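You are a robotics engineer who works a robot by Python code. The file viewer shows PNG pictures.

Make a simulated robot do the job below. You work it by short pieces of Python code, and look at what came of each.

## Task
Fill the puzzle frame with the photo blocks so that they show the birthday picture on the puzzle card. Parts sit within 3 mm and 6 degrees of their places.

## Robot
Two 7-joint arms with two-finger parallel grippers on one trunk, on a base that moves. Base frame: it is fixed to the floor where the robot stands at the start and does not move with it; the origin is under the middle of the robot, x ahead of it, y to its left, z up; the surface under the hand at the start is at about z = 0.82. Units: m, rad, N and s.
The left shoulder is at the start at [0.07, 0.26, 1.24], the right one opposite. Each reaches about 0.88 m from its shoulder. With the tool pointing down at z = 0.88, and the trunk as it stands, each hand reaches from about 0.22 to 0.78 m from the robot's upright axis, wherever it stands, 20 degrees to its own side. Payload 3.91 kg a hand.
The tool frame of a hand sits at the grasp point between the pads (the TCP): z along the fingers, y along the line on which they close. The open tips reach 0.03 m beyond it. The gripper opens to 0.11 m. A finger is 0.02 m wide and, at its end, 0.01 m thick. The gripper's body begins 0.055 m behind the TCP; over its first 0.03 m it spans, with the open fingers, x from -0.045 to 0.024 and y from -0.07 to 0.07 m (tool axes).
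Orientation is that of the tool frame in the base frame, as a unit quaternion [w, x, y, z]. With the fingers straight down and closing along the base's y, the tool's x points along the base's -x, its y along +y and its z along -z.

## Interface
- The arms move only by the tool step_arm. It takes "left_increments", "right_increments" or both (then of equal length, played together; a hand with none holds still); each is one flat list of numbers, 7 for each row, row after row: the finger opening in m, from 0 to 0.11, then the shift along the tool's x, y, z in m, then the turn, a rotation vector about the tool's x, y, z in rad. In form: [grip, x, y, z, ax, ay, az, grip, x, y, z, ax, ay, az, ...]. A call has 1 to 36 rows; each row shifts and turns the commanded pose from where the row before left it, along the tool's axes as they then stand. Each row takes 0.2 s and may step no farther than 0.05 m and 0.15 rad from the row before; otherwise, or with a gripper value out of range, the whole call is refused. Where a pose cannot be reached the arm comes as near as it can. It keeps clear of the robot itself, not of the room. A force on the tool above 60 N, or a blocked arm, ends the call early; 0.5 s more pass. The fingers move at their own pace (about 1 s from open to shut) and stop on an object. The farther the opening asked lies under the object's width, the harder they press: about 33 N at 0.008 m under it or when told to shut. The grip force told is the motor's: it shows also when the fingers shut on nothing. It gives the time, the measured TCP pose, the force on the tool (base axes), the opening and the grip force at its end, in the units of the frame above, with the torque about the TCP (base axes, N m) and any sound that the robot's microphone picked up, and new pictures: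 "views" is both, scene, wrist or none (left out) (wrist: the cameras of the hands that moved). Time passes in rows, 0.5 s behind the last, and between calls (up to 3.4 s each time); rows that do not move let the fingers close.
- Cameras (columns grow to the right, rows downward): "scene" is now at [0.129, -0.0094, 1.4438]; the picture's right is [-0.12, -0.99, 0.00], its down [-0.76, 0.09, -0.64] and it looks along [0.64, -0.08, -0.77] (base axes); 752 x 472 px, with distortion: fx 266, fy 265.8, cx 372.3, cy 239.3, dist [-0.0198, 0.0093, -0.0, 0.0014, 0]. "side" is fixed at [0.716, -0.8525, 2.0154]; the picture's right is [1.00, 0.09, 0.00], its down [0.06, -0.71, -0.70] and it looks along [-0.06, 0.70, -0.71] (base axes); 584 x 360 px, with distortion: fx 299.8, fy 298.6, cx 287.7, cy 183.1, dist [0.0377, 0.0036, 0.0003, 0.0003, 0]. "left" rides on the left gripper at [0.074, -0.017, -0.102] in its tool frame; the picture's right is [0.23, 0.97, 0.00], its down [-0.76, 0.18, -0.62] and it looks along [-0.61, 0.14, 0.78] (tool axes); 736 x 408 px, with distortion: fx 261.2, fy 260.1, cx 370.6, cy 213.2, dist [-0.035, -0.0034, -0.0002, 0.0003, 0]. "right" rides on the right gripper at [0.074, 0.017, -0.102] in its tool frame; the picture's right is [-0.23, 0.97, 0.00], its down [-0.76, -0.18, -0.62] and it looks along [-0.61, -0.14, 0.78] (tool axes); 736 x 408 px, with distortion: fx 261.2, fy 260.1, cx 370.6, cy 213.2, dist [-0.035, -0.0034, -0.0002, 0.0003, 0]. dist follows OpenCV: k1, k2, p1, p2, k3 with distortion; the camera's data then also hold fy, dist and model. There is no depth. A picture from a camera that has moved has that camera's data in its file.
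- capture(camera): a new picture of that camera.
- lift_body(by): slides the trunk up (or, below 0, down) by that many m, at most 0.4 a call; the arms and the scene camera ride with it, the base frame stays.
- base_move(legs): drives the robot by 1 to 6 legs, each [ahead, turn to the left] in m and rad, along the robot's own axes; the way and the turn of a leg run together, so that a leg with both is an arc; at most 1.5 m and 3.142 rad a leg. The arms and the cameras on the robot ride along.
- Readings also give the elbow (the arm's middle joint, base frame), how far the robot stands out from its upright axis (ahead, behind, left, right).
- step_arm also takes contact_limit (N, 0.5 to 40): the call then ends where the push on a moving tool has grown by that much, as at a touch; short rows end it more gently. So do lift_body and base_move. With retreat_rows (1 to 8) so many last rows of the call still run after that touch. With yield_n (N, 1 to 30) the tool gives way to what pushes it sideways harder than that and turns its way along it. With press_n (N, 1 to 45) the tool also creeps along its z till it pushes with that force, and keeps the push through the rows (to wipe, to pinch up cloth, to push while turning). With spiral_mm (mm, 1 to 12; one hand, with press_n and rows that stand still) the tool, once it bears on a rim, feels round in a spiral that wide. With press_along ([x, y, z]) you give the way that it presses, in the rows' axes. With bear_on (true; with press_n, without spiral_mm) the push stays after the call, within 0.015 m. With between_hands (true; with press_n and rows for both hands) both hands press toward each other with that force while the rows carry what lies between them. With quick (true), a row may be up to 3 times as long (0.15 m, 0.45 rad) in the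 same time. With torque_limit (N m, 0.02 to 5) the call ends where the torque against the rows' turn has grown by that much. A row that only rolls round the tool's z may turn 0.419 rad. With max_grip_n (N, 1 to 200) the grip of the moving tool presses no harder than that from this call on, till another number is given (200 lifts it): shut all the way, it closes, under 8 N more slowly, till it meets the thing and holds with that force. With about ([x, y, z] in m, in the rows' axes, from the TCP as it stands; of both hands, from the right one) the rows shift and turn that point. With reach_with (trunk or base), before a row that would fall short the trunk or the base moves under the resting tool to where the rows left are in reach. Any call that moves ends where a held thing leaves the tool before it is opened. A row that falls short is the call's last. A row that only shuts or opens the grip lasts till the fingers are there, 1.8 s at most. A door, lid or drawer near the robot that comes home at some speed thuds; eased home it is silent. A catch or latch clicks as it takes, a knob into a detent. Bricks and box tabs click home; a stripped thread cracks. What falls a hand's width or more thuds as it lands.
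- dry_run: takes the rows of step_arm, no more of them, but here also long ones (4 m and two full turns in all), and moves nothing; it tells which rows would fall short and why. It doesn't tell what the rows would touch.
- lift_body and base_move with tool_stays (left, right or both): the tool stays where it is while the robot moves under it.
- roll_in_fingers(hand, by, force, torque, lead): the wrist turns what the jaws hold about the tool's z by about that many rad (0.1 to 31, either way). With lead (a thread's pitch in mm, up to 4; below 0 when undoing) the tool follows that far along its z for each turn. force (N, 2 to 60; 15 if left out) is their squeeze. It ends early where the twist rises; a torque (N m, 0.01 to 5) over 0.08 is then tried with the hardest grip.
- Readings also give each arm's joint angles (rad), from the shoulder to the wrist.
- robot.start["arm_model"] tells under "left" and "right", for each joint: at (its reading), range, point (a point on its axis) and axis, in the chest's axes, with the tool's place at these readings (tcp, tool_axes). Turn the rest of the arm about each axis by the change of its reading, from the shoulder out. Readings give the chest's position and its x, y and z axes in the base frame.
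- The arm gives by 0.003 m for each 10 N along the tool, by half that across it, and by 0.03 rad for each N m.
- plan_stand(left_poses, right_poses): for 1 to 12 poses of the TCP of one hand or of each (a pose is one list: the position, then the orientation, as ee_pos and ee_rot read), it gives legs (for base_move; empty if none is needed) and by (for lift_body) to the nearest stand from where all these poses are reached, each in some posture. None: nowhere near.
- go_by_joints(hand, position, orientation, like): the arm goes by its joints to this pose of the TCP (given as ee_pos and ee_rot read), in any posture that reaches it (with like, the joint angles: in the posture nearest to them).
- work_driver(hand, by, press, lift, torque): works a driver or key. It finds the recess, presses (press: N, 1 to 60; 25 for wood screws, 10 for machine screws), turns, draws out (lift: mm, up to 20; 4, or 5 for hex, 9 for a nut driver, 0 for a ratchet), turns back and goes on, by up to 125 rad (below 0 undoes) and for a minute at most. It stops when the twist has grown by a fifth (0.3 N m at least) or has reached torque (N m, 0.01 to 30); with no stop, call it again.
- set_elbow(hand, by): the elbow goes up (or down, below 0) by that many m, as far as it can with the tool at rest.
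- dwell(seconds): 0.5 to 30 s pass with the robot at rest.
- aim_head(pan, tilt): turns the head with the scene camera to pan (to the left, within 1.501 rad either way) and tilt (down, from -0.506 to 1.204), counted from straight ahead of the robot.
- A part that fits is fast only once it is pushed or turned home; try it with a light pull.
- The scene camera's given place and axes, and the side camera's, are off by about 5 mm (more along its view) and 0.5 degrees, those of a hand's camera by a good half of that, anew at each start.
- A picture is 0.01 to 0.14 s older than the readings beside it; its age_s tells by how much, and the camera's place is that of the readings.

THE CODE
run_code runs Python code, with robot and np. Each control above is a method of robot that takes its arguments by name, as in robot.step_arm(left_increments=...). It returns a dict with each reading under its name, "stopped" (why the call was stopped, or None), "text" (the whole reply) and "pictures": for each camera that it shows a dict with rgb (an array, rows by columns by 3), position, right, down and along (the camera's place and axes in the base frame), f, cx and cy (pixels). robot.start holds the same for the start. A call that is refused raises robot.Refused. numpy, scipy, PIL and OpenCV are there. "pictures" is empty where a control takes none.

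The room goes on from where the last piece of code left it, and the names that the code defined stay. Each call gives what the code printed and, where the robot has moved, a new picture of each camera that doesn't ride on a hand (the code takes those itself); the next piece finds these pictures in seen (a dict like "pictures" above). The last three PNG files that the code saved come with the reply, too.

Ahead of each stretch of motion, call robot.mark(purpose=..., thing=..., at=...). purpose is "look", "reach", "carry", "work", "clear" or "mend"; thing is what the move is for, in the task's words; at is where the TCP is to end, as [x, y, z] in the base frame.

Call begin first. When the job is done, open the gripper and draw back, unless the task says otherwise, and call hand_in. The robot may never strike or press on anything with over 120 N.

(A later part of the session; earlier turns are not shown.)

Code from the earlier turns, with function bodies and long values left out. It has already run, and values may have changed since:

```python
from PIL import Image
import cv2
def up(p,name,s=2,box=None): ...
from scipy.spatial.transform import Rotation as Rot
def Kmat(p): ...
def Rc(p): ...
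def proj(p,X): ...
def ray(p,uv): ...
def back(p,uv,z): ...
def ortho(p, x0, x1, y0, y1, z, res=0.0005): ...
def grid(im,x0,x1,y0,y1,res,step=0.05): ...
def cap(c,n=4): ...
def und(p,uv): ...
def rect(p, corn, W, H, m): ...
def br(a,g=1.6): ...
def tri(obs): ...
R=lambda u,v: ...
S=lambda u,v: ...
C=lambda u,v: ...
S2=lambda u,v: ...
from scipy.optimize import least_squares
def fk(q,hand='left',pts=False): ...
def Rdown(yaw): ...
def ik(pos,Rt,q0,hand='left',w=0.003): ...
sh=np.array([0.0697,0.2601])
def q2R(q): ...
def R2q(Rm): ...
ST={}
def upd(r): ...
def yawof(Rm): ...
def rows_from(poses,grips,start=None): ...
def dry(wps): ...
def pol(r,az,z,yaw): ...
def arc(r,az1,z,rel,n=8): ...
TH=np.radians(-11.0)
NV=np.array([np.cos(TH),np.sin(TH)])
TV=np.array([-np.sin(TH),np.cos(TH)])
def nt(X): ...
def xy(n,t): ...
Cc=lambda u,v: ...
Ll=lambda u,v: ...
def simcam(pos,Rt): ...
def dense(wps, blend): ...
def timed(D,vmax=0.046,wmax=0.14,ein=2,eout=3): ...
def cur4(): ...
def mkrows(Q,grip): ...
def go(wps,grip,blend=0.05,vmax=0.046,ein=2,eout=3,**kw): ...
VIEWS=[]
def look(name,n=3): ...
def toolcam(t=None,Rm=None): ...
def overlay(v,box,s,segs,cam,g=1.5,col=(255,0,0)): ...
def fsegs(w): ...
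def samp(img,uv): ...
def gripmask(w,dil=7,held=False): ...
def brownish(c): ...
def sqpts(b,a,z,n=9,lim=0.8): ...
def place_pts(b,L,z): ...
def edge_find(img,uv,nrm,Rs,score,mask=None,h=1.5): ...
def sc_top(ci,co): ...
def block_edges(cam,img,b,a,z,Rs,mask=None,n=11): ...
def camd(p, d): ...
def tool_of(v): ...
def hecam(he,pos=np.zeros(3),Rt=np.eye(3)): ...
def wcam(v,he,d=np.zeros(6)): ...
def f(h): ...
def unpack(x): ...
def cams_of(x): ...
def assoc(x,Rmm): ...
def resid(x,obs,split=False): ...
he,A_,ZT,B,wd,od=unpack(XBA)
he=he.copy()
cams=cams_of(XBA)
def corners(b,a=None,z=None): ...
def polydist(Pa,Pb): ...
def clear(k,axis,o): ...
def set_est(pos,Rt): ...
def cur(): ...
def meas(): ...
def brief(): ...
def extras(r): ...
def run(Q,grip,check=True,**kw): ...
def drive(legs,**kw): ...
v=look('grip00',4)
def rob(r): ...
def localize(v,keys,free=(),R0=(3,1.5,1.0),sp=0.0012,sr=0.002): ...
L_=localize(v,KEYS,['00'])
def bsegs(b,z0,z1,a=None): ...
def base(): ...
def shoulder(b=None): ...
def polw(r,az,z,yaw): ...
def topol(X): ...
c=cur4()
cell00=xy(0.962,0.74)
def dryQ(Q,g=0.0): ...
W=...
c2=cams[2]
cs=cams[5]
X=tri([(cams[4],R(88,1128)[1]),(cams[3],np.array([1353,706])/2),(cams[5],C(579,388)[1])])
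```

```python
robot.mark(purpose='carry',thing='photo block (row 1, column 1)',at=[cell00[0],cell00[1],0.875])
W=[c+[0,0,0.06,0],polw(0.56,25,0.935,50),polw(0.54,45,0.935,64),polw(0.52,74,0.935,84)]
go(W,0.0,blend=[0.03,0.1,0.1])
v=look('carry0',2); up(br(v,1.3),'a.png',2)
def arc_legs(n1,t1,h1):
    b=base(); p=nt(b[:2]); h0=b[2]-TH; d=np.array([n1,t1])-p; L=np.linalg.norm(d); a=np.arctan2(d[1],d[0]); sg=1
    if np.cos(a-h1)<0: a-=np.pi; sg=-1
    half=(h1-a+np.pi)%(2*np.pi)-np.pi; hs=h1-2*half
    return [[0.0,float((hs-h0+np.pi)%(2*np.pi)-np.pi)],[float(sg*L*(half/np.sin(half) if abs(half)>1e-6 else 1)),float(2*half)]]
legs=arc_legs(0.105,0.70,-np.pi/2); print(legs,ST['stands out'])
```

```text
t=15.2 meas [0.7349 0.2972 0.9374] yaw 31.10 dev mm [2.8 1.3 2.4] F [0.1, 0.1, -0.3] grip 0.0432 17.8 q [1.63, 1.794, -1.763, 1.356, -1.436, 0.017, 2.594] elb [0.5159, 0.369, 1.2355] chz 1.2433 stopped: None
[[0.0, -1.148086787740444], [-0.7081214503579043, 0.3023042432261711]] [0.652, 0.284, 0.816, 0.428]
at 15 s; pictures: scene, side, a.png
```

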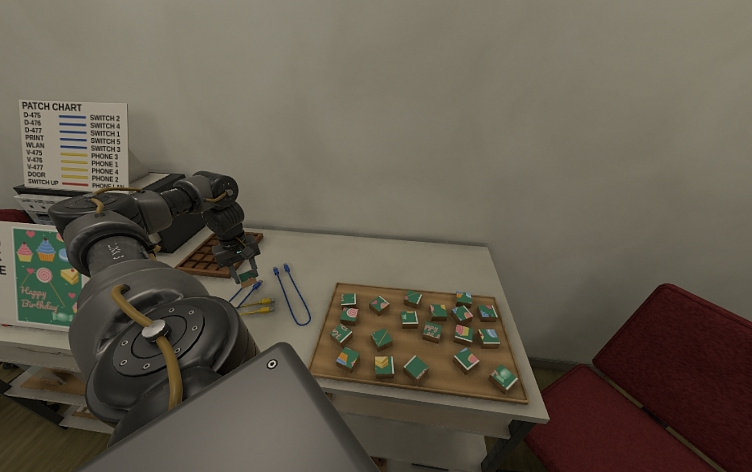

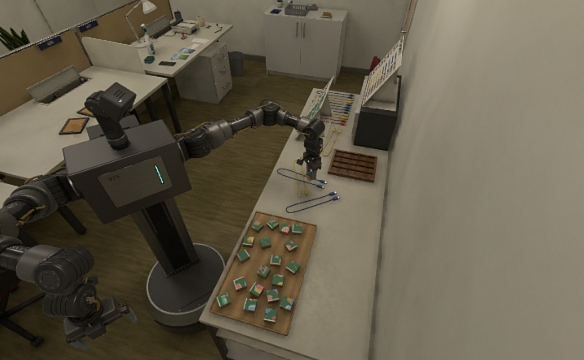

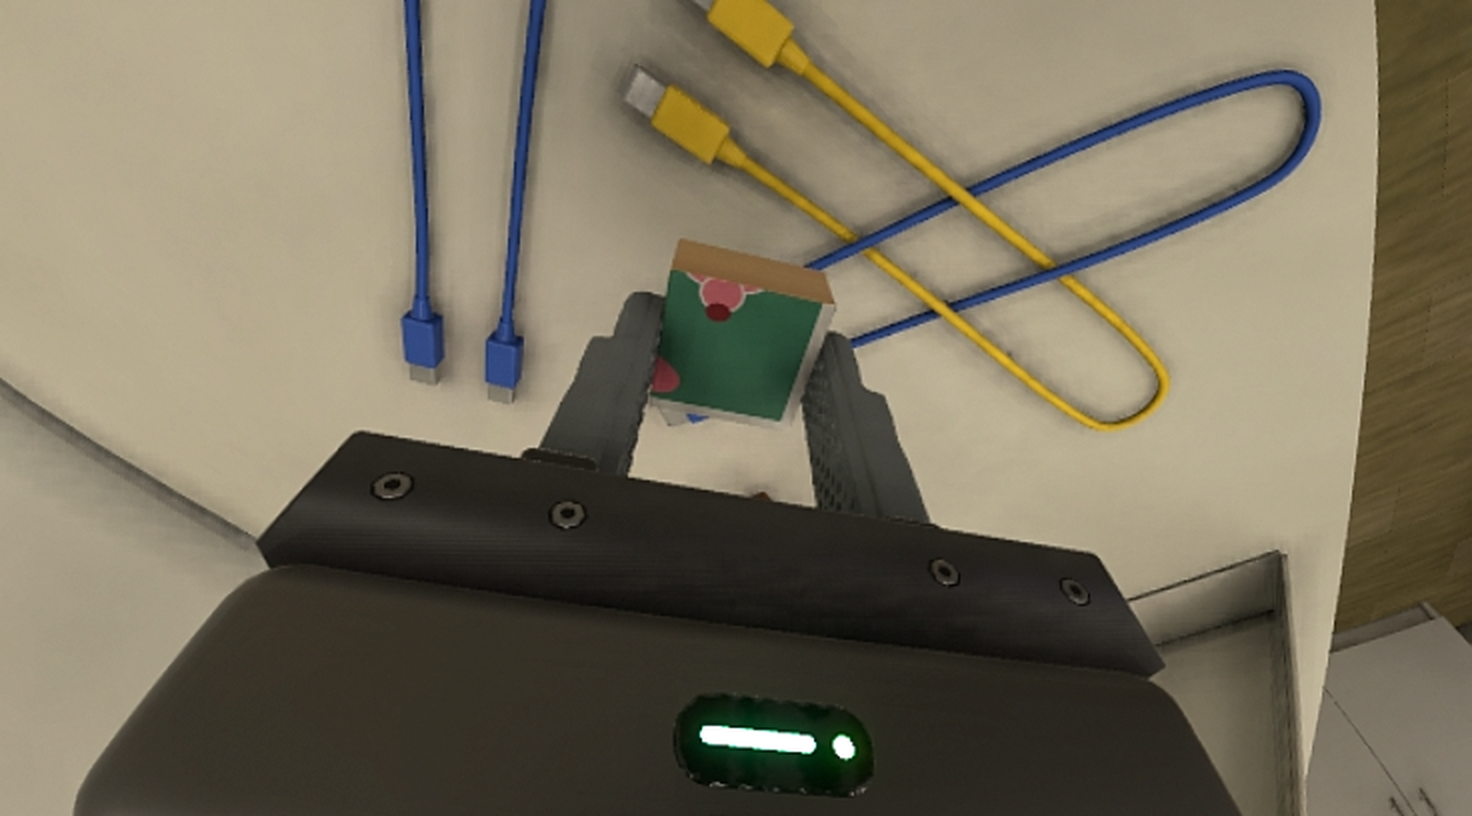

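```python
r=drive([arc_legs(0.10,0.70,-np.pi/2)[0]])
def one_arc(n1,t1):
    b=base(); p=nt(b[:2]); h0=b[2]-TH; d=np.array([n1,t1])-p; L=np.linalg.norm(d); a=np.arctan2(d[1],d[0]); sg=1
    if np.cos(a-h0)<0: a-=np.pi; sg=-1
    half=(a-h0+np.pi)%(2*np.pi)-np.pi
    return [float(sg*L*(half/np.sin(half) if abs(half)>1e-6 else 1)),float(2*half)]
leg=one_arc(0.102,0.70); print(leg,np.degrees(base()[2]-TH+leg[1]))
leg[1]=float(0.5*leg[1]+0.5*(-np.pi/2-(base()[2]-TH)))
v=look('carry1',2)
r=drive([leg])
v=look('frame0',4); up(br(v,1.4),'a.png',2.4)
```

```text
base n,t [ 0.0014 -0.0004] heading rel n -106.74 out [0.651, 0.284, 0.816, 0.428]
t=18.7 meas [ 0.5767 -0.5433  0.9362] yaw -34.19 dev mm [ 0.6 -0.1  0.4] F [-0.8, -1.0, 0.0] grip 0.0432 17.7 q [1.625, 1.794, -1.763, 1.353, -1.431, 0.019, 2.592] elb [0.5548, -0.3133, 1.2337] chz 1.2433 stopped: None
[-0.7102708731049024, 0.29916462726376025] -89.60195637756631
base n,t [0.098  0.7002] heading rel n -88.92 out [0.653, 0.284, 0.816, 0.428]
t=22.7 meas [0.9447 0.3231 0.9348] yaw -16.68 dev mm [ 0.5 -1.5 -0.3] F [0.3, 0.8, -0.3] grip 0.0432 17.7 q [1.625, 1.794, -1.761, 1.354, -1.431, 0.019, 2.594] elb [0.853, 0.5378, 1.234] chz 1.2436 stopped: None
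at 23 s; pictures: scene, side, a.png
```

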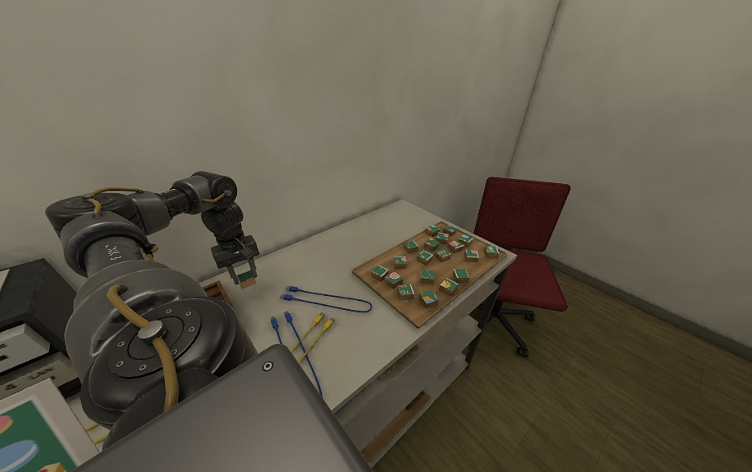

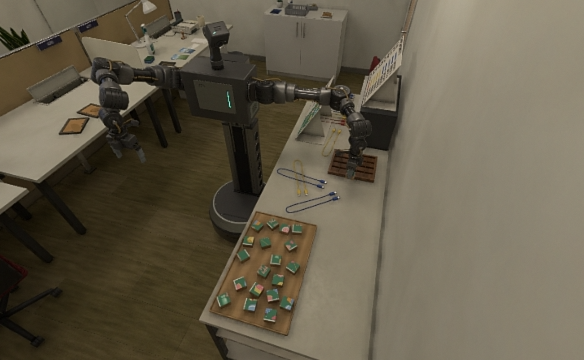

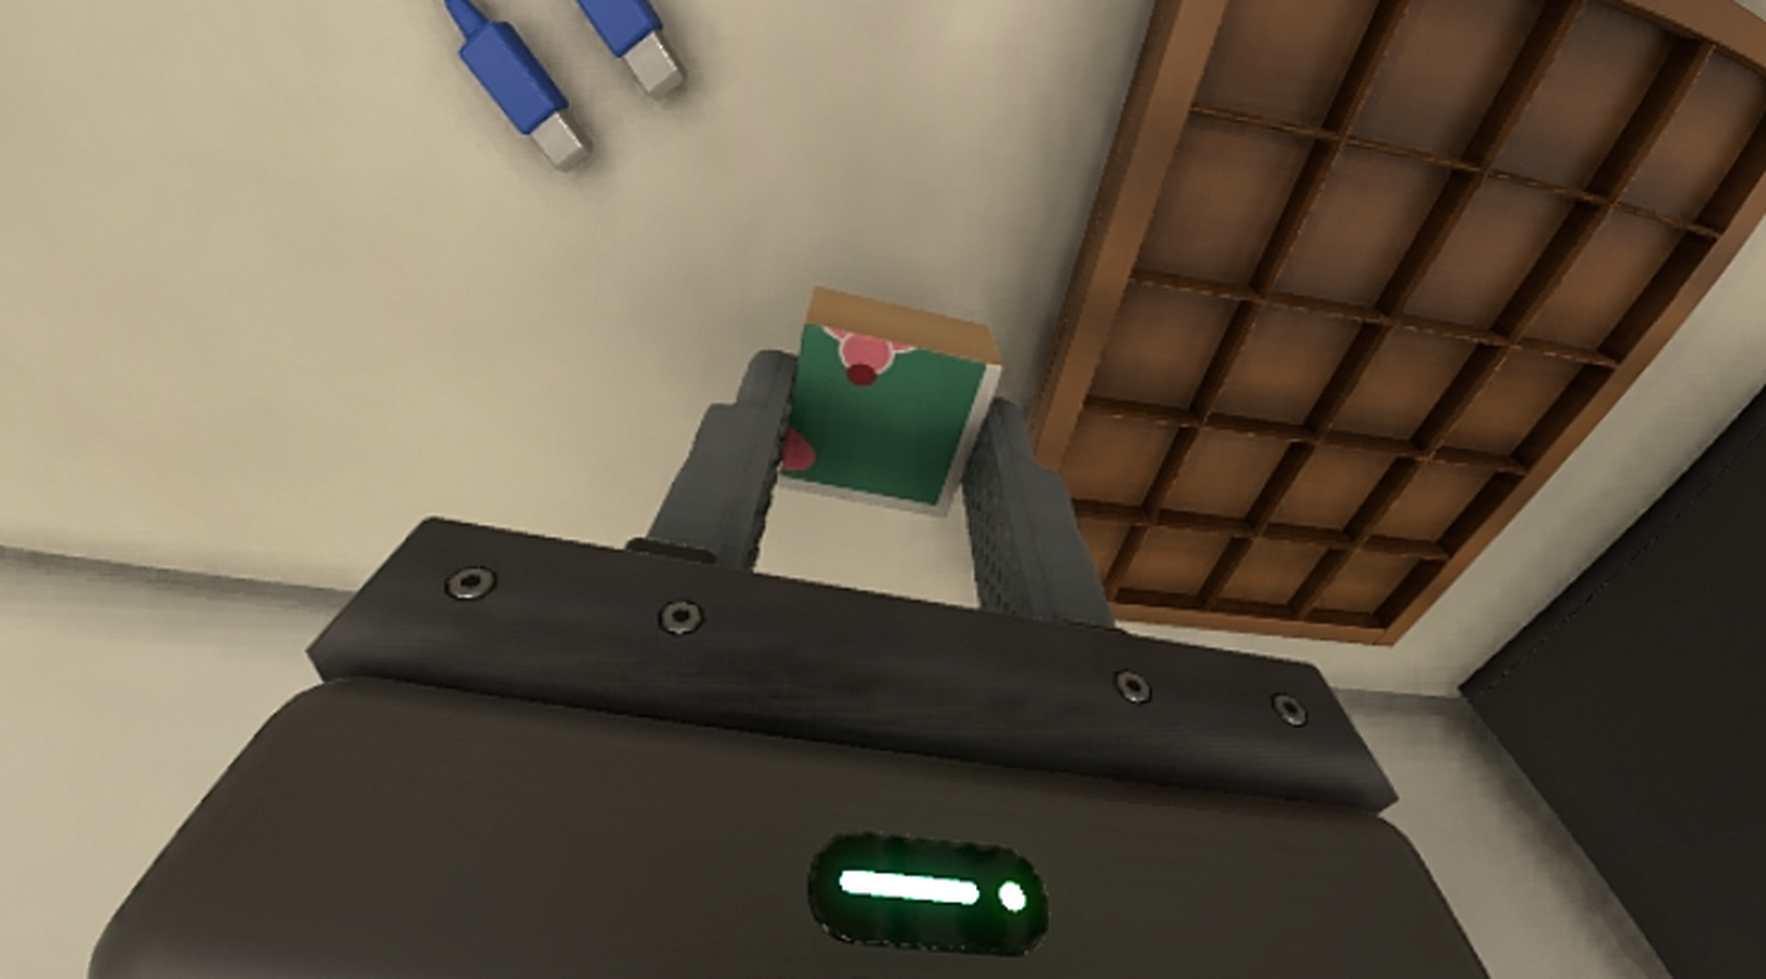

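```python
v=VIEWS[-1]; vf0=v; cam=wcam(v,he); print(nt(cam['position']),cam['position'][2])
up(br(v,2.6),'a.png',6,(420,0,736,190))
def ortho_nt(p,n0,n1,t0,t1,z,res=0.0002):
    N_,T_=np.meshgrid(np.arange(n1,n0,-res),np.arange(t1,t0,-res),indexing='ij')
    X=N_[...,None]*np.r_[NV,0]+T_[...,None]*np.r_[TV,0]+[0,0,z]
    uv=proj(p,X).astype(np.float32); return cv2.remap(p['rgb'],uv[...,0],uv[...,1],cv2.INTER_CUBIC)
bb=(0.72,1.02,0.54,0.80)
Image.fromarray(grid(br(ortho_nt(cam,*bb,0.838,0.00025),2.6),*bb,0.00025,0.02)).save('b.png')
```

```text
[0.7895 0.4876] 1.04034665256527
at 23 s; pictures: a.png, b.png
```

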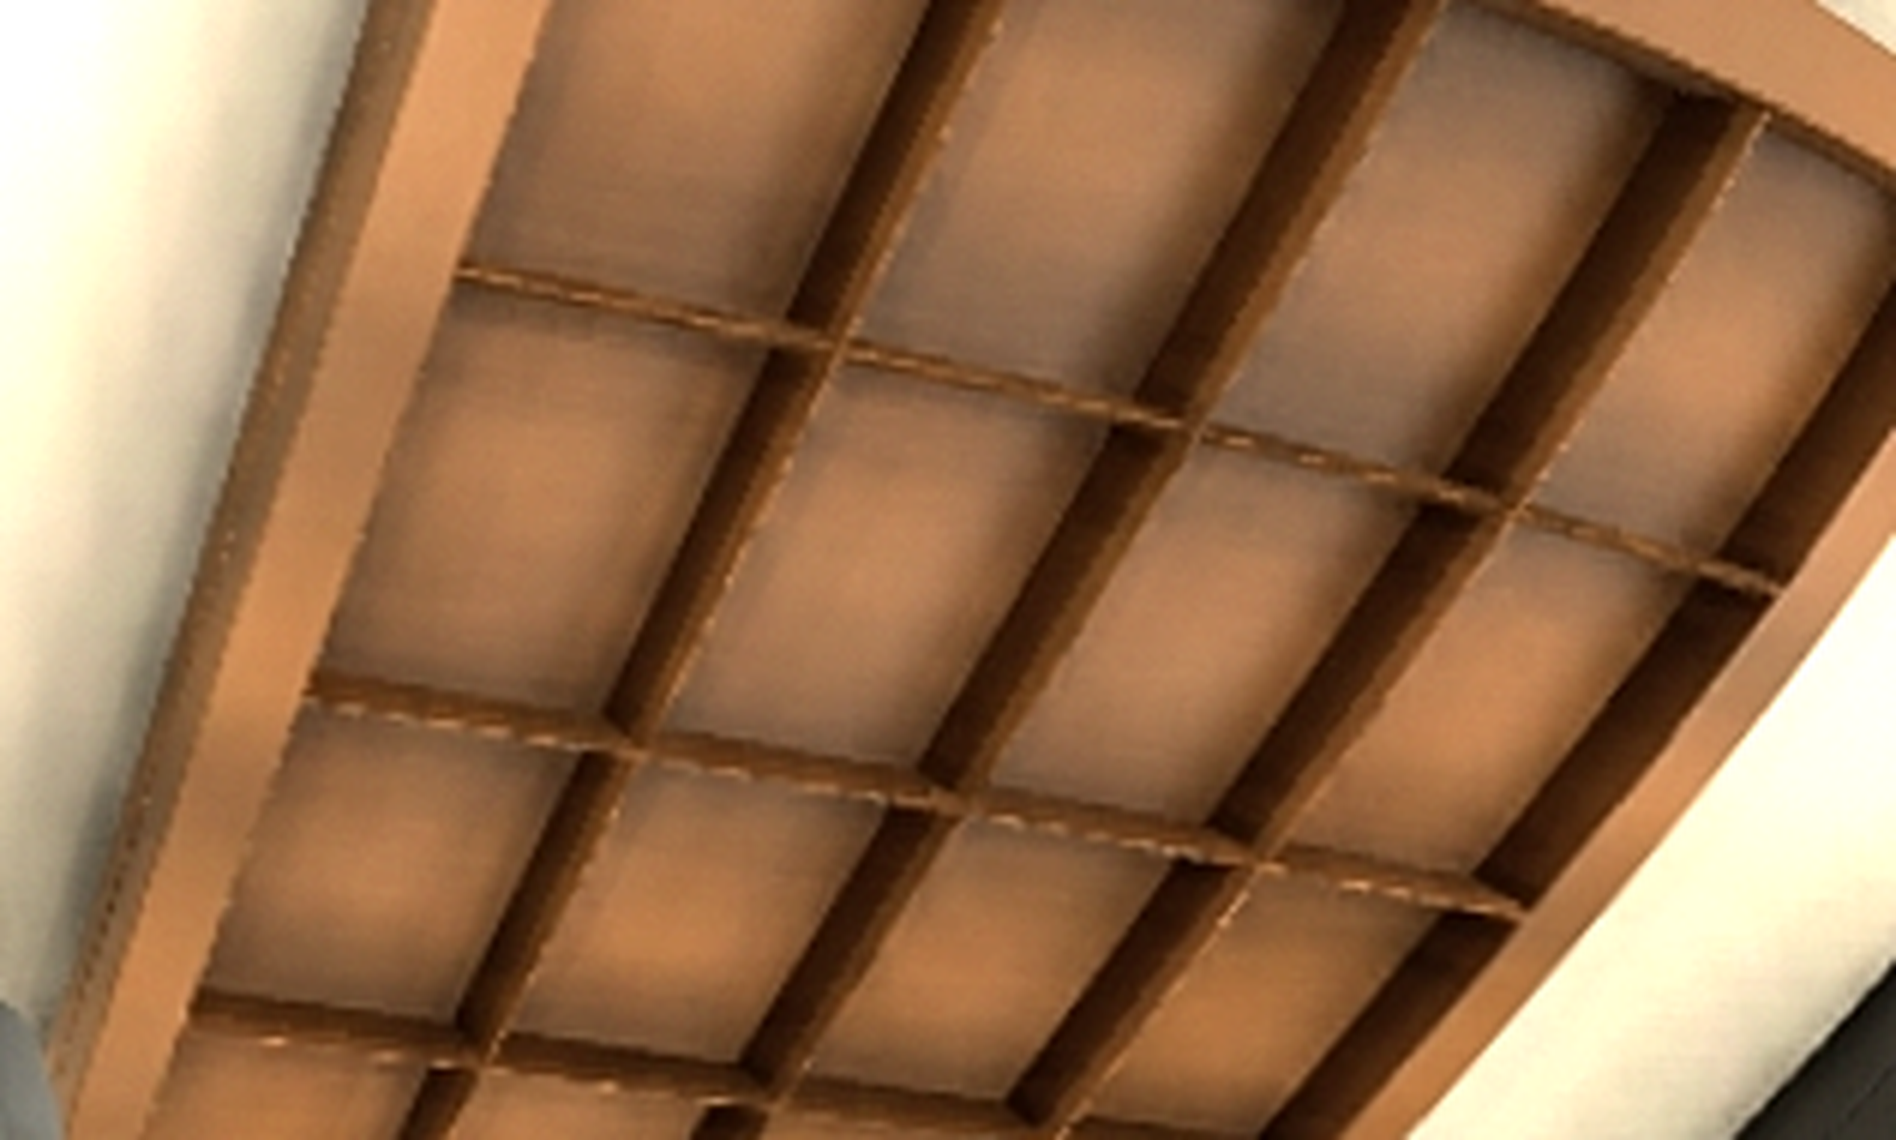

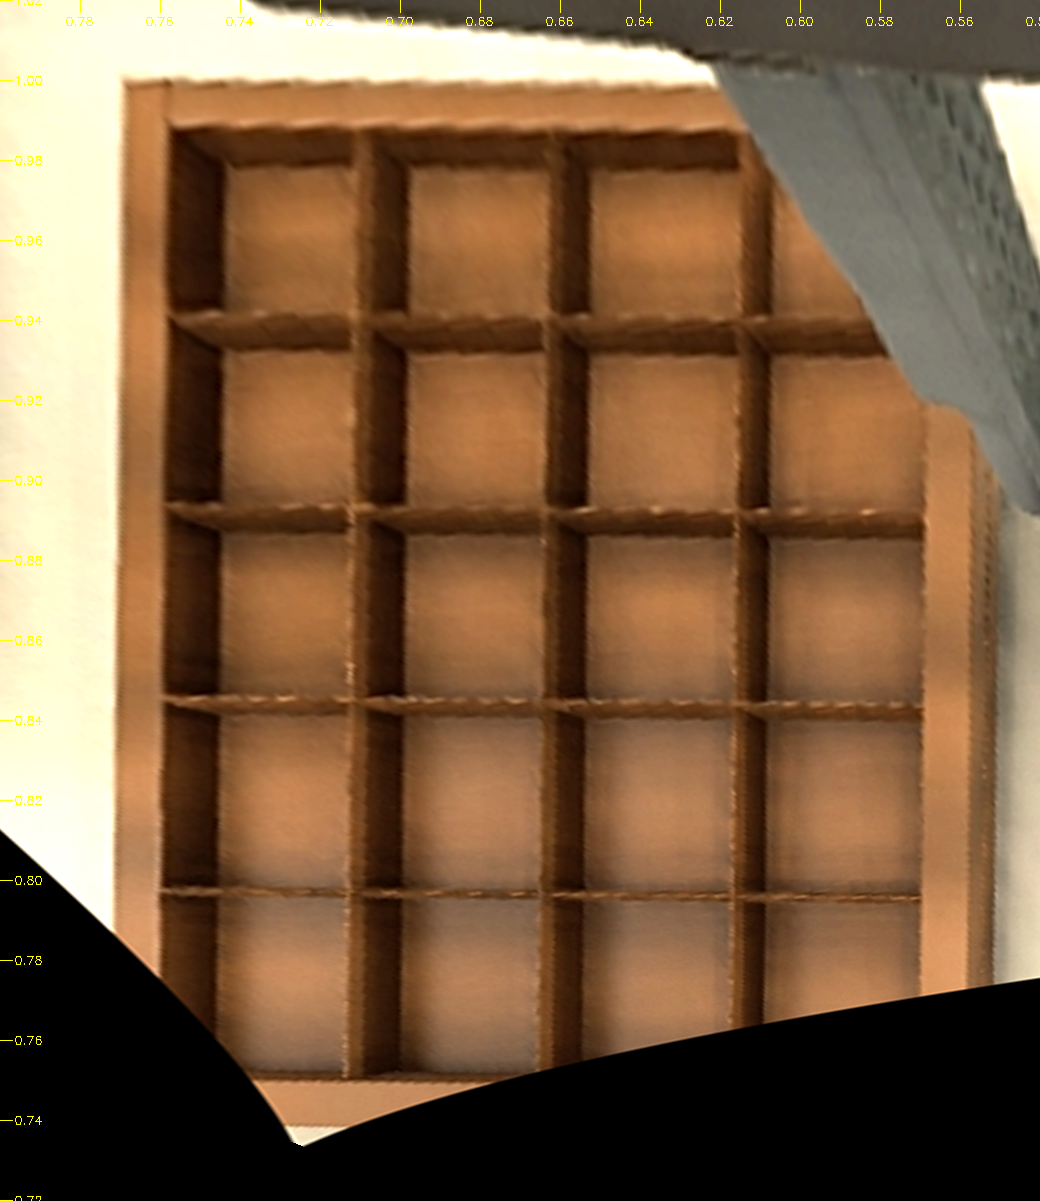

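```python
# frame params: cx,cy,yaw,pitch,half divider,ztop,zfloor,border width,ridge z offset
FR=np.r_[xy(0.8688,0.6645),TH-0.005,0.048,0.001,0.8385,0.8285,0.012,0.0]
def fr_local(F,X):
    c,s=np.cos(F[2]),np.sin(F[2]); d=np.asarray(X)-[F[0],F[1],0]; return np.stack([c*d[...,0]+s*d[...,1],-s*d[...,0]+c*d[...,1],d[...,2]],-1)
def fr_world(F,L):
    c,s=np.cos(F[2]),np.sin(F[2]); L=np.asarray(L); return np.stack([F[0]+c*L[...,0]-s*L[...,1],F[1]+s*L[...,0]+c*L[...,1],L[...,2]],-1)
def cell_loc(F,k): return np.array([(2-int(k[0]))*F[3],(1.5-int(k[1]))*F[3],F[6]])
def cell(k,F=None):
    F=FR if F is None else F; return fr_world(F,cell_loc(F,k))
# an edge sample: axis ax (coordinate that is fixed), coefficients for u=c0*p+c1*hd+c2*bw, w along (in pitches), z kind, polarity
def fr_samples(F,camloc):
    S=[]
    for ax,nc,nw in((0,5,4),(1,4,5)):
        ws=np.concatenate([j-nw/2+np.array([0.2,0.35,0.5,0.65,0.8]) for j in range(nw)])
        for i in range(nc+1):
            u=i-nc/2; dist=u*F[3]-camloc[ax]; sg=np.sign(dist)   # sg: direction away from the camera
            if i in(0,nc):
                o=np.sign(u)
                if o==sg and abs(dist)>0.02:
                    S+=[(ax,u,-o,0,w,0,o,'in') for w in ws]          # inner top edge: bright outward
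                    if abs(dist)>0.04: S+=[(ax,u,-o,0,w,1,-o,'bot') for w in ws]
                if o*(u*F[3]+o*F[7]-camloc[ax])>0.004: S+=[(ax,u,-o,o,w,0,o,'out') for w in ws]
                elif abs(dist)>0.035: S+=[(ax,u,-o,o,w,3,o,'foot') for w in ws]
            elif abs(dist)>0.04:
                S+=[(ax,u,-sg,0,w,1,-sg,'bot') for w in ws]
                S+=[(ax,u,0,0,w,2,sg,'ridge') for w in ws]
    return np.array([s[:7] for s in S],float),np.array([s[7] for s in S])
ZTAB=[0.82]
def fr_pts(F,S,du=0):
    u=S[:,1]*F[3]+S[:,2]*F[4]+S[:,3]*F[7]+du; w=S[:,4]*F[3]
    z=np.choose(S[:,5].astype(int),[F[5],F[6],F[5]+F[8],F[9] if len(F)>9 else 0.82])
    return np.where(S[:,:1]==0,np.c_[u,w,z],np.c_[w,u,z])
def hits(O,Pt,lo,hi):
    d=Pt-O; d=np.where(np.abs(d)<1e-12,1e-12,d); t1=(lo-O)/d; t2=(hi-O)/d
    tn=np.minimum(t1,t2).max(1); tf=np.maximum(t1,t2).min(1); return (tn<tf)&(tn<0.995)&(tf>0)
PLACED=[]; HB=0.0215
def heldmask(v,held):
    m=gripmask(v['grip']).astype(np.uint8)
    if held:
        pts=np.array([(x,y,z) for x in(-0.026,0.026) for y in(-0.025,0.025) for z in(0.018,0.048)])
        cv2.fillConvexPoly(m,cv2.convexHull(proj(hecam(he),pts).astype(np.int32)),1)
    return m>0
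def sc_lum(ci,co):
    w=np.array([0.3,0.59,0.11]); a=ci@w; b=co@w; return 60*(b-a)/(a+b+10)*2
def fr_assoc(cam,img,F,Rmm,mask,placed=()):
    cl=fr_local(F,cam['position']); S,K=fr_samples(F,cl); Lp=fr_pts(F,S); ok=np.ones(len(S),bool)
    for k in placed:
        c=cell_loc(F,k); ok&=~hits(cl,Lp,c+[-0.0255,-0.0255,-0.002],c+[0.0255,0.0255,HB+0.002])
    uv=proj(cam,fr_world(F,Lp)); ok&=(uv[:,0]>0)&(uv[:,0]<img.shape[1])&(uv[:,1]>0)&(uv[:,1]<img.shape[0])
    S,K,Lp,uv=S[ok],K[ok],Lp[ok],uv[ok]
    if len(S)==0: return S,K,uv,uv
    al=np.where(S[:,:1]==0,[0,1e-4,0],[1e-4,0,0]); ac=np.where(S[:,:1]==0,[1e-3,0,0],[0,1e-3,0])*S[:,6:7]
    t=proj(cam,fr_world(F,Lp+al))-uv; t/=np.linalg.norm(t,axis=1,keepdims=True); nr=np.c_[t[:,1],-t[:,0]]
    dd=((proj(cam,fr_world(F,Lp+ac))-uv)*nr).sum(1); nr*=np.sign(dd)[:,None]
    e,ok,q=edge_find(img,uv,nr,float(np.clip(Rmm*np.median(np.abs(dd)),1.5,6)),sc_lum,mask,h=1.25); ok&=q>7
    return S[ok],K[ok],e[ok],nr[ok]
def fr_res(cam,F,ob): S,K,E,N=ob; return ((proj(cam,fr_world(F,fr_pts(F,S)))-E)*N).sum(1)
def fr_segs(F):
    a=2.5*F[3]-F[4]; b=2*F[3]-F[4]; S=[]
    for e in(0,F[7]):
        q=[(a+e,b+e),(a+e,-b-e),(-a-e,-b-e),(-a-e,b+e)]; S+=[((*q[i],F[5]),(*q[(i+1)%4],F[5])) for i in range(4)]
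    S+=[(((i-2.5)*F[3],-b,F[5]+F[8]),((i-2.5)*F[3],b,F[5]+F[8])) for i in range(1,5)]+[((-a,(i-2)*F[3],F[5]+F[8]),(a,(i-2)*F[3],F[5]+F[8])) for i in range(1,4)]
    return fr_world(F,np.array(S))
FR=np.r_[FR,0.82]
def frame_ba(views,F0,extra=(),Rs=(2.5,1.5,1.0)):
    x=np.r_[F0,np.zeros(6*len(views))]; nF=len(F0)
    def cs(x): return [wcam(v,he,d) for (v,_,_),d in zip(views,x[nF:].reshape(-1,6))]+list(extra)
    ms=[heldmask(v,h) for v,h,_ in views]+[None]*len(extra); pl=[p for _,_,p in views]+[()]*len(extra)
    for Rmm in Rs:
        obs=[fr_assoc(c,c['rgb'],x[:nF],Rmm,m,p) for c,m,p in zip(cs(x),ms,pl)]
        def f(x):
            F=x[:nF]; d=x[nF:].reshape(-1,6)
            r=np.concatenate([fr_res(c,F,o)/(1.0 if i<len(views) else 3.0) for i,(c,o) in enumerate(zip(cs(x),obs)) if len(o[0])])
            return np.r_[rob(r),(d[:,:3]/0.001).ravel(),(d[:,3:]/0.002).ravel(),(F[4]-0.001)/0.001,F[8]/0.002,(F[9]-0.82)/0.003]
        x=least_squares(f,x,x_scale=0.001).x
    for c,o in zip(cs(x),obs):
        r=fr_res(c,x[:nF],o); print({k:(int((o[1]==k).sum()),round(float(np.median(r[o[1]==k])),2),round(float(np.median(np.abs(r[o[1]==k]))),2)) for k in sorted(set(o[1].tolist()))})
    return x[:nF],x[nF:].reshape(-1,6),cs(x)
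F1,d1,cs1=frame_ba([(vf0,True,())],FR,extra=[cams[4]])
print(F1,nt(F1[:2]),np.degrees(F1[2]-TH),d1)
Image.fromarray(overlay(vf0,(420,0,736,280),5,fr_segs(F1),cs1[0],2.4,(0,255,255))).save('a.png')
```

```text
{'bot': (162, -0.03, 0.2), 'foot': (11, 0.01, 0.21), 'in': (39, 0.0, 0.11), 'out': (32, -0.02, 0.05), 'ridge': (126, 0.01, 0.28)}
{'bot': (104, 0.24, 0.33), 'foot': (28, 0.09, 0.16), 'in': (23, -0.04, 0.09), 'out': (21, -0.18, 0.2), 'ridge': (85, 0.34, 0.36)}
[ 0.9766  0.4839 -0.2019  0.0473  0.0011  0.8418  0.8304  0.0115 -0.0005  0.821 ] [0.8663 0.6614] -0.5684726517971641 [[-0.0006  0.0005  0.      0.0002 -0.0001  0.0006]]
at 23 s; pictures: a.png
```

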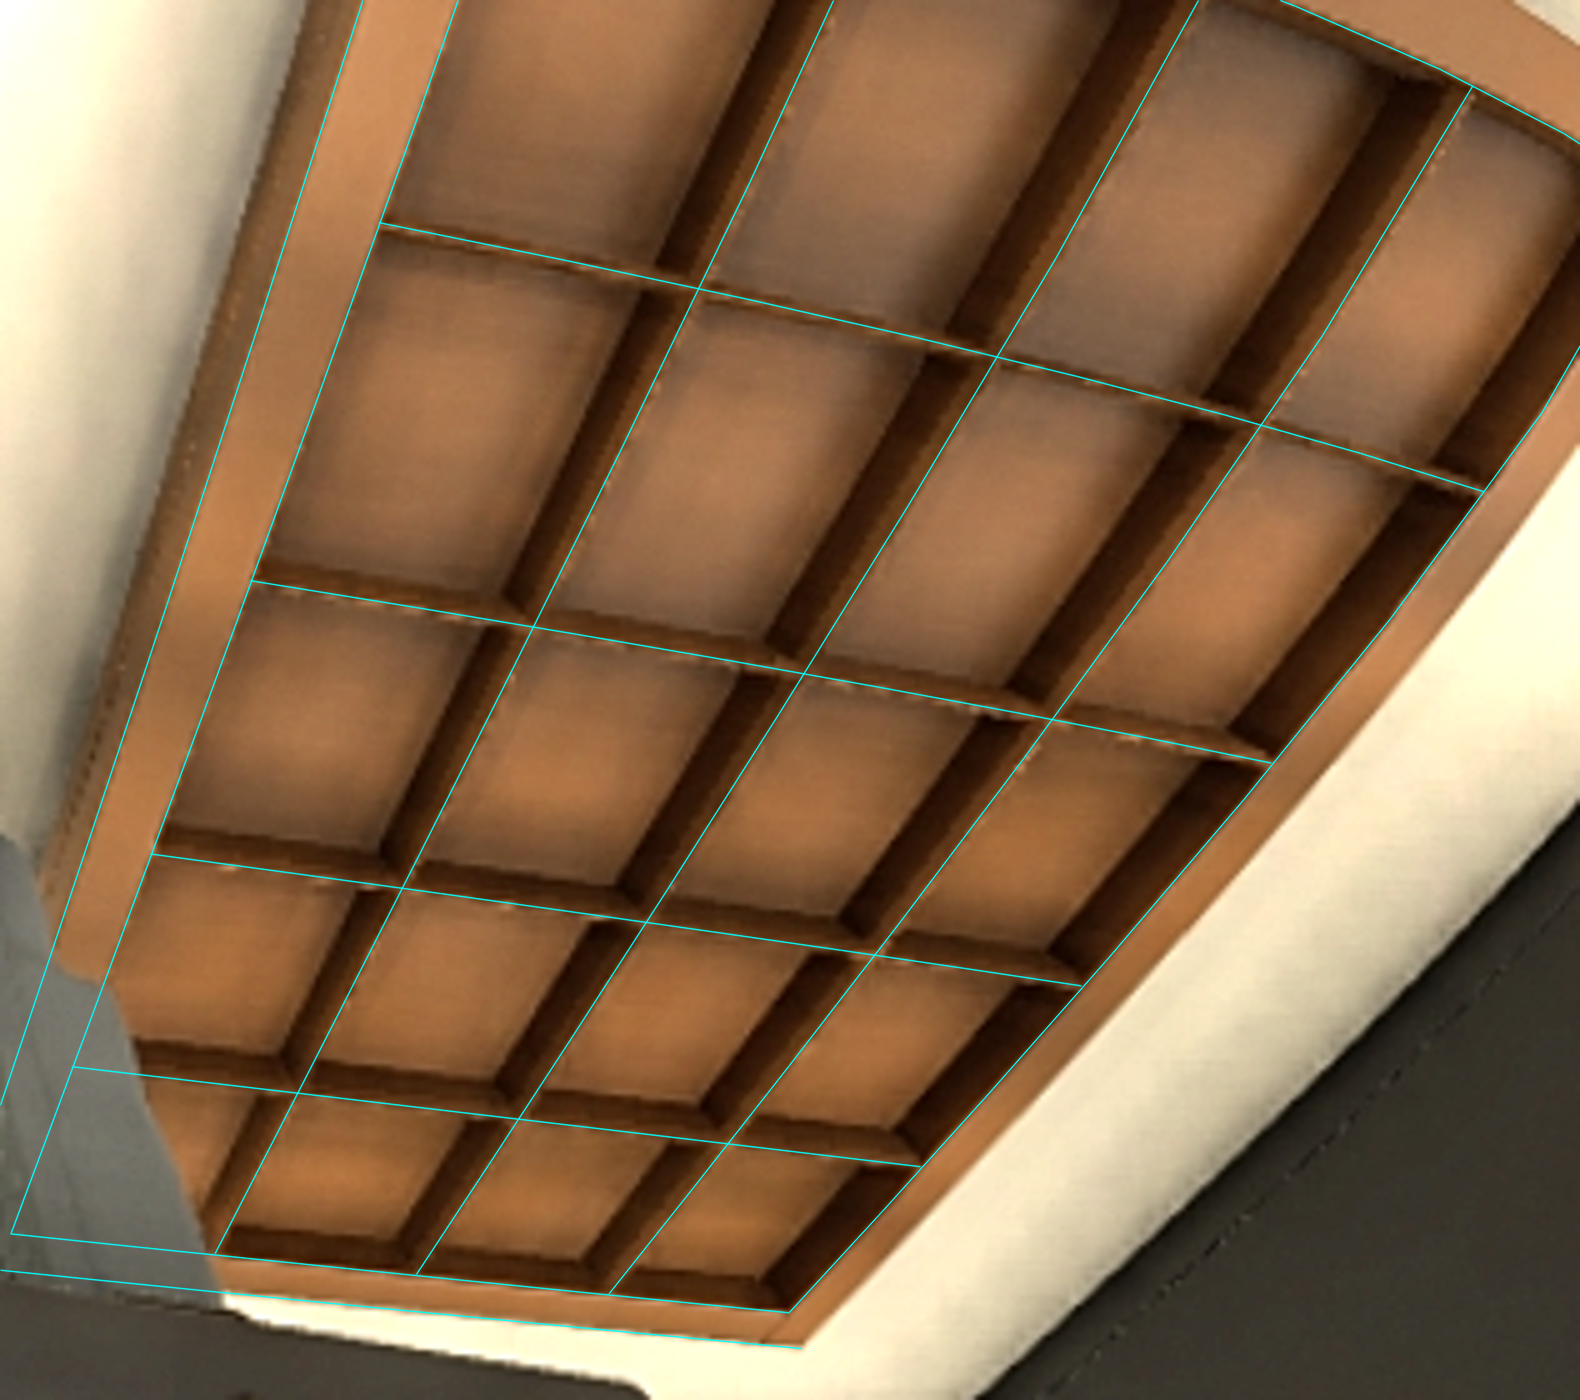

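```python
FR=F1.copy()
pos,Rt=tool_of(vf0); set_est(pos+d1[0,:3],Rot.from_rotvec(d1[0,3:]).as_matrix()@Rt)
c=cell('00'); print(c,topol(c))
robot.mark(purpose='carry',thing='photo block (row 1, column 1)',at=[c[0],c[1],0.874])
go([(c[0]-0.003,c[1]-0.01,0.925,FR[2]),(c[0],c[1],0.90,FR[2])],0.0,blend=0.05)
vh0=look('hovc00',4); up(br(vh0,1.5),'a.png',2.4)
```

```text
[1.0834 0.5344 0.8304] (np.float64(0.6097813393804147), np.float64(97.98014053333134))
t=24.9 meas [1.0856 0.5371 0.9016] yaw -11.59 dev mm [2.2 2.7 1.6] F [0.4, 0.5, 0.4] grip 0.0432 17.8 q [1.396, 1.89, -2.196, 0.796, -0.984, 0.565, 2.178] elb [0.8543, 0.581, 1.2497] chz 1.2491 stopped: None
at 25 s; pictures: scene, side, a.png
```

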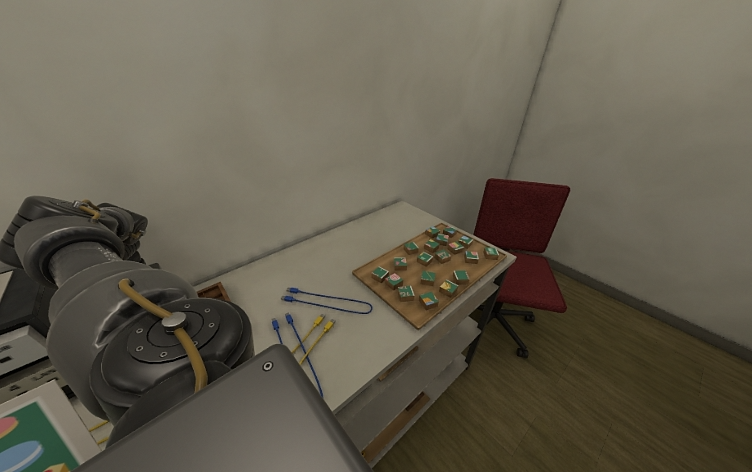

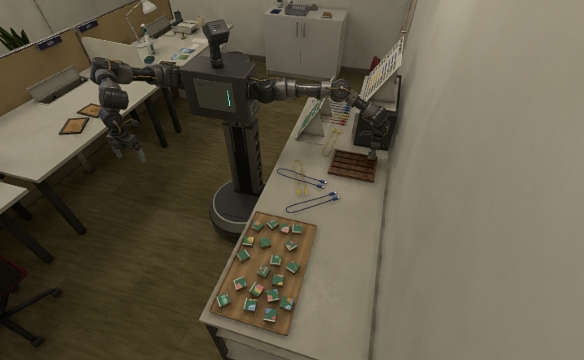

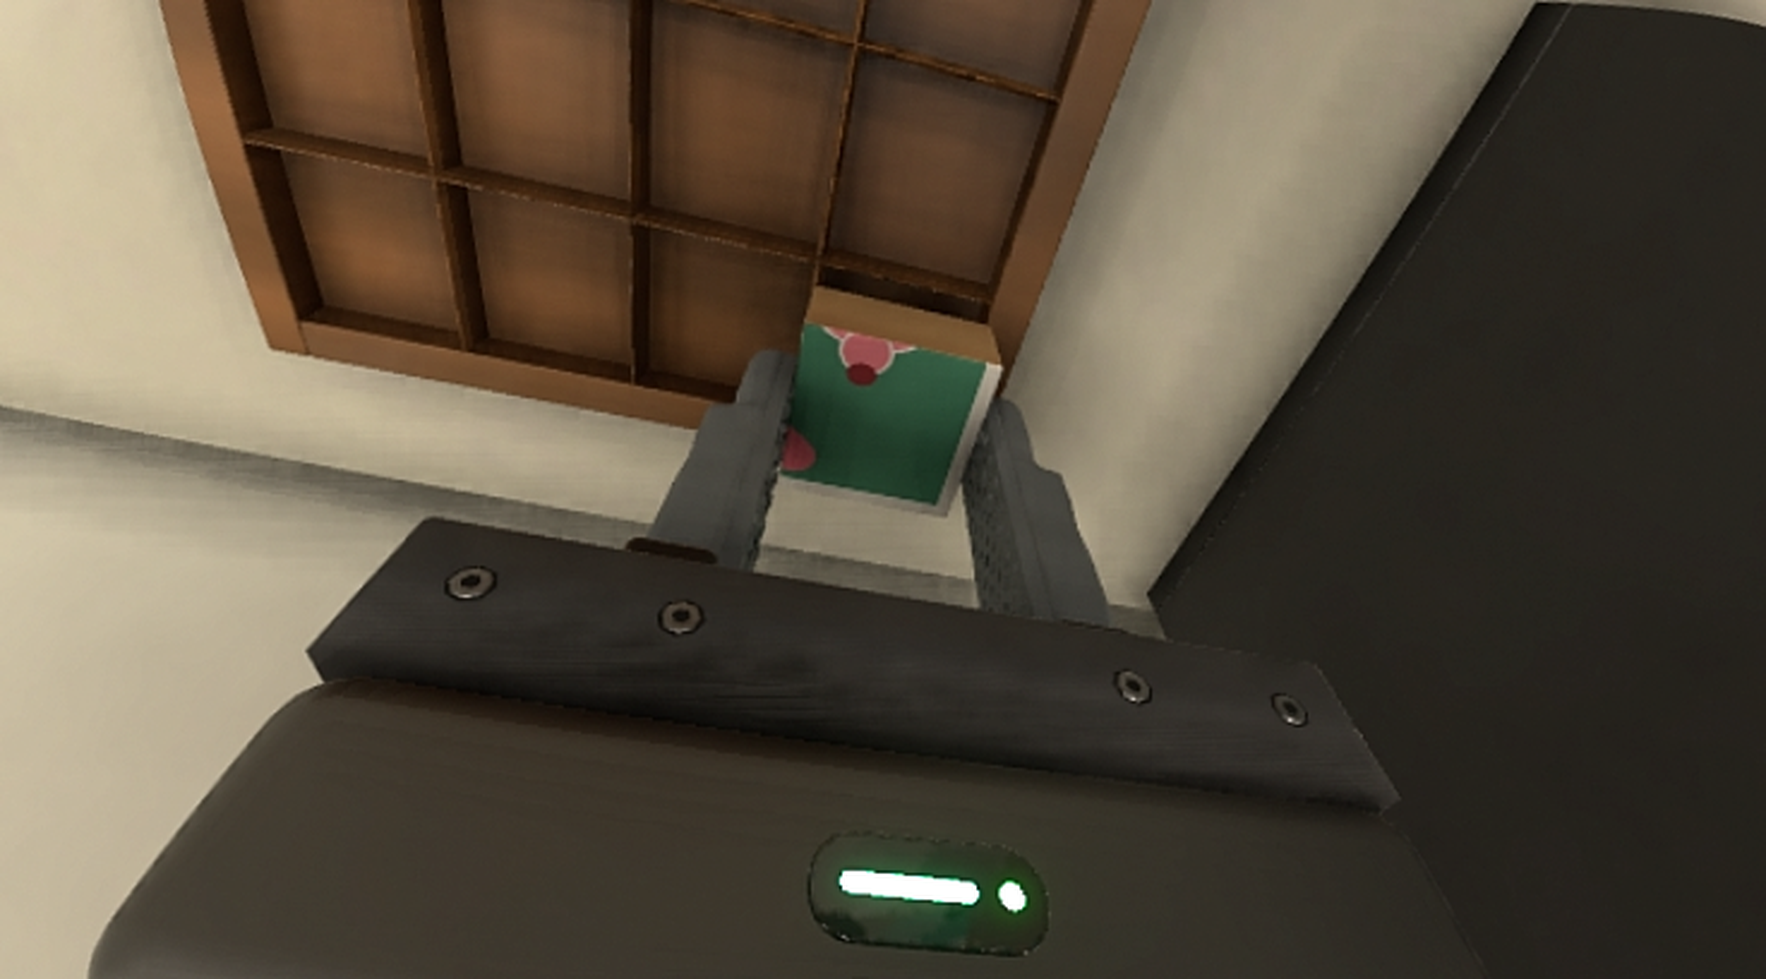

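```python
F2,d2,cs2=frame_ba([(vf0,True,()),(vh0,True,())],FR,extra=[cams[4]],Rs=(3,2,1.2,1.0))
print(F2,nt(F2[:2]),np.degrees(F2[2]-TH),d2)
def sc_any(ci,co): return np.linalg.norm(ci-co,axis=-1)
def inhand_pts(h,L):
    # h: x,y,z of top centre in tool, rotvec; L local (x,y,depth)
    return L@Rot.from_rotvec(h[3:6]).as_matrix().T+h[:3]
def inhand(v,h0=None,white=()):
    # white: sides with a white border in tool terms ('+x','-x','+y','-y')
    h=np.array([0,0,0.022,0,0,0.]) if h0 is None else np.array(h0,float); hp=np.array([0,0.0001,h[2],0,0,0]); tc=hecam(he); a=A_/2
    Ls=[];Ts=[];Ns=[];Ws=[]
    def add(pts,t,n,w):
        for p_ in pts: Ls.append(p_);Ts.append(t);Ns.append(n);Ws.append(w)
    s=np.linspace(-0.85,0.85,17)*a
    add([(a,y,0) for y in s],(0,1,0),(1,0,0),0); add([(-a,y,0) for y in s*0.9],(0,1,0),(-1,0,0),1)
    sx=np.r_[np.linspace(0.5,0.9,6),np.linspace(-0.4,0.4,5)]*a
    add([(x_,a,0) for x_ in sx],(1,0,0),(0,1,0),2); add([(x_,-a,0) for x_ in sx[:6]],(1,0,0),(0,-1,0),3)
    add([(a,y,HB) for y in s],(0,1,0),(1,0,0),4)
    Ls,Ts,Ns,Ws=map(np.array,(Ls,Ts,Ns,Ws))
    def sc(ci,co):
        g=(ci[...,1]>ci[...,0]*1.15)&(co.min(-1)>1.15*ci[...,2])&(co[...,0]>1.7*ci[...,0])&(co[...,2]>0.72*co[...,0])  # green to white: inner edge of a border
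        return np.linalg.norm(ci-co,axis=-1)*np.where(g&WH[:,None],0.02,1)
    WH=np.array([['+x','-x','+y','-y','b'][w] in white for w in Ws])
    for Rs in(3,1.8,1.5):
        uv=proj(tc,inhand_pts(h,Ls)); t=proj(tc,inhand_pts(h,Ls+1e-4*Ts))-uv; t/=np.linalg.norm(t,axis=1,keepdims=True); nr=np.c_[t[:,1],-t[:,0]]
        nr*=np.sign(((proj(tc,inhand_pts(h,Ls+1e-4*Ns))-uv)*nr).sum(1))[:,None]
        e,ok,q=edge_find(v['rgb'],uv,nr,Rs,sc); ok&=q>10
        def f(h,raw=False):
            r=((proj(tc,inhand_pts(h,Ls))-e)*nr).sum(1)
            if raw: return r
            return np.r_[rob(r[ok]/0.6),(h-hp)/[0.003,0.0006,0.0015,0.006,0.015,0.01]]
        h=least_squares(f,h,x_scale=0.001).x
    r=f(h,True)
    return h,[(int((ok&(Ws==w)).sum()),round(float(np.median(r[ok&(Ws==w)])),2) if (ok&(Ws==w)).any() else None) for w in range(5)]
for v_ in (VIEWS[5],VIEWS[6],vf0,vh0): print(v_['name'],*inhand(v_,white=('-x','+y')))
h,_=inhand(vh0,white=('-x','+y'))
pos,Rt=tool_of(vh0); pos=pos+d2[1,:3]; Rt=Rot.from_rotvec(d2[1,3:]).as_matrix()@Rt
bot=pos+Rt@inhand_pts(h,np.array([[0,0,HB]]))[0]
print('tcp',pos,'bottom in frame',fr_local(F2,bot)-cell_loc(F2,'00'),'yaw',np.degrees(yawof(Rt)-F2[2]),Rt[:,2])
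Image.fromarray(overlay(vh0,(60,0,490,230),4,fr_segs(F2),cs2[1],2.4,(0,255,255))).save('a.png')
```

```text
{'bot': (159, -0.05, 0.2), 'foot': (12, -0.1, 0.23), 'in': (38, -0.0, 0.1), 'out': (32, 0.01, 0.05), 'ridge': (126, -0.01, 0.29)}
{'bot': (65, 0.02, 0.14), 'in': (26, -0.05, 0.08), 'out': (25, 0.0, 0.16), 'ridge': (35, 0.14, 0.23)}
{'bot': (104, 0.29, 0.36), 'foot': (28, 0.23, 0.23), 'in': (23, 0.34, 0.35), 'out': (21, 0.23, 0.23), 'ridge': (84, 0.48, 0.48)}
[ 0.9782  0.4859 -0.2019  0.0478  0.0011  0.8405  0.8291  0.0117 -0.0005  0.8202] [0.8675 0.6636] -0.5696039806312316 [[-0.0003  0.0007  0.001   0.0008 -0.0005  0.0005]
 [-0.0009  0.0001 -0.0013  0.0011  0.0005 -0.0003]]
grip00 [ 0.0005 -0.0003  0.0202  0.0012  0.0119  0.0014] [(17, 0.06), (17, -0.12), (11, 0.23), (6, 1.0), (17, -0.15)]
carry0 [ 0.0003 -0.0002  0.0204  0.0007  0.0133  0.0054] [(17, 0.24), (17, -0.28), (11, 0.35), (6, 0.44), (17, -0.32)]
frame0 [ 0.0003 -0.0003  0.0203  0.0012  0.015   0.0034] [(17, 0.3), (17, -0.14), (11, 0.26), (6, 0.7), (17, -0.2)]
hovc00 [-0.0002  0.0001  0.0224 -0.0006  0.0226  0.0026] [(17, 0.4), (17, 3.14), (11, -0.01), (6, -0.19), (17, 0.01)]
tcp [1.0846 0.5356 0.9012] bottom in frame [-0.0017 -0.0015  0.0282] yaw -0.08196853115256983 [-0.0007  0.0017 -1.    ]
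at 25 s; pictures: a.png
```

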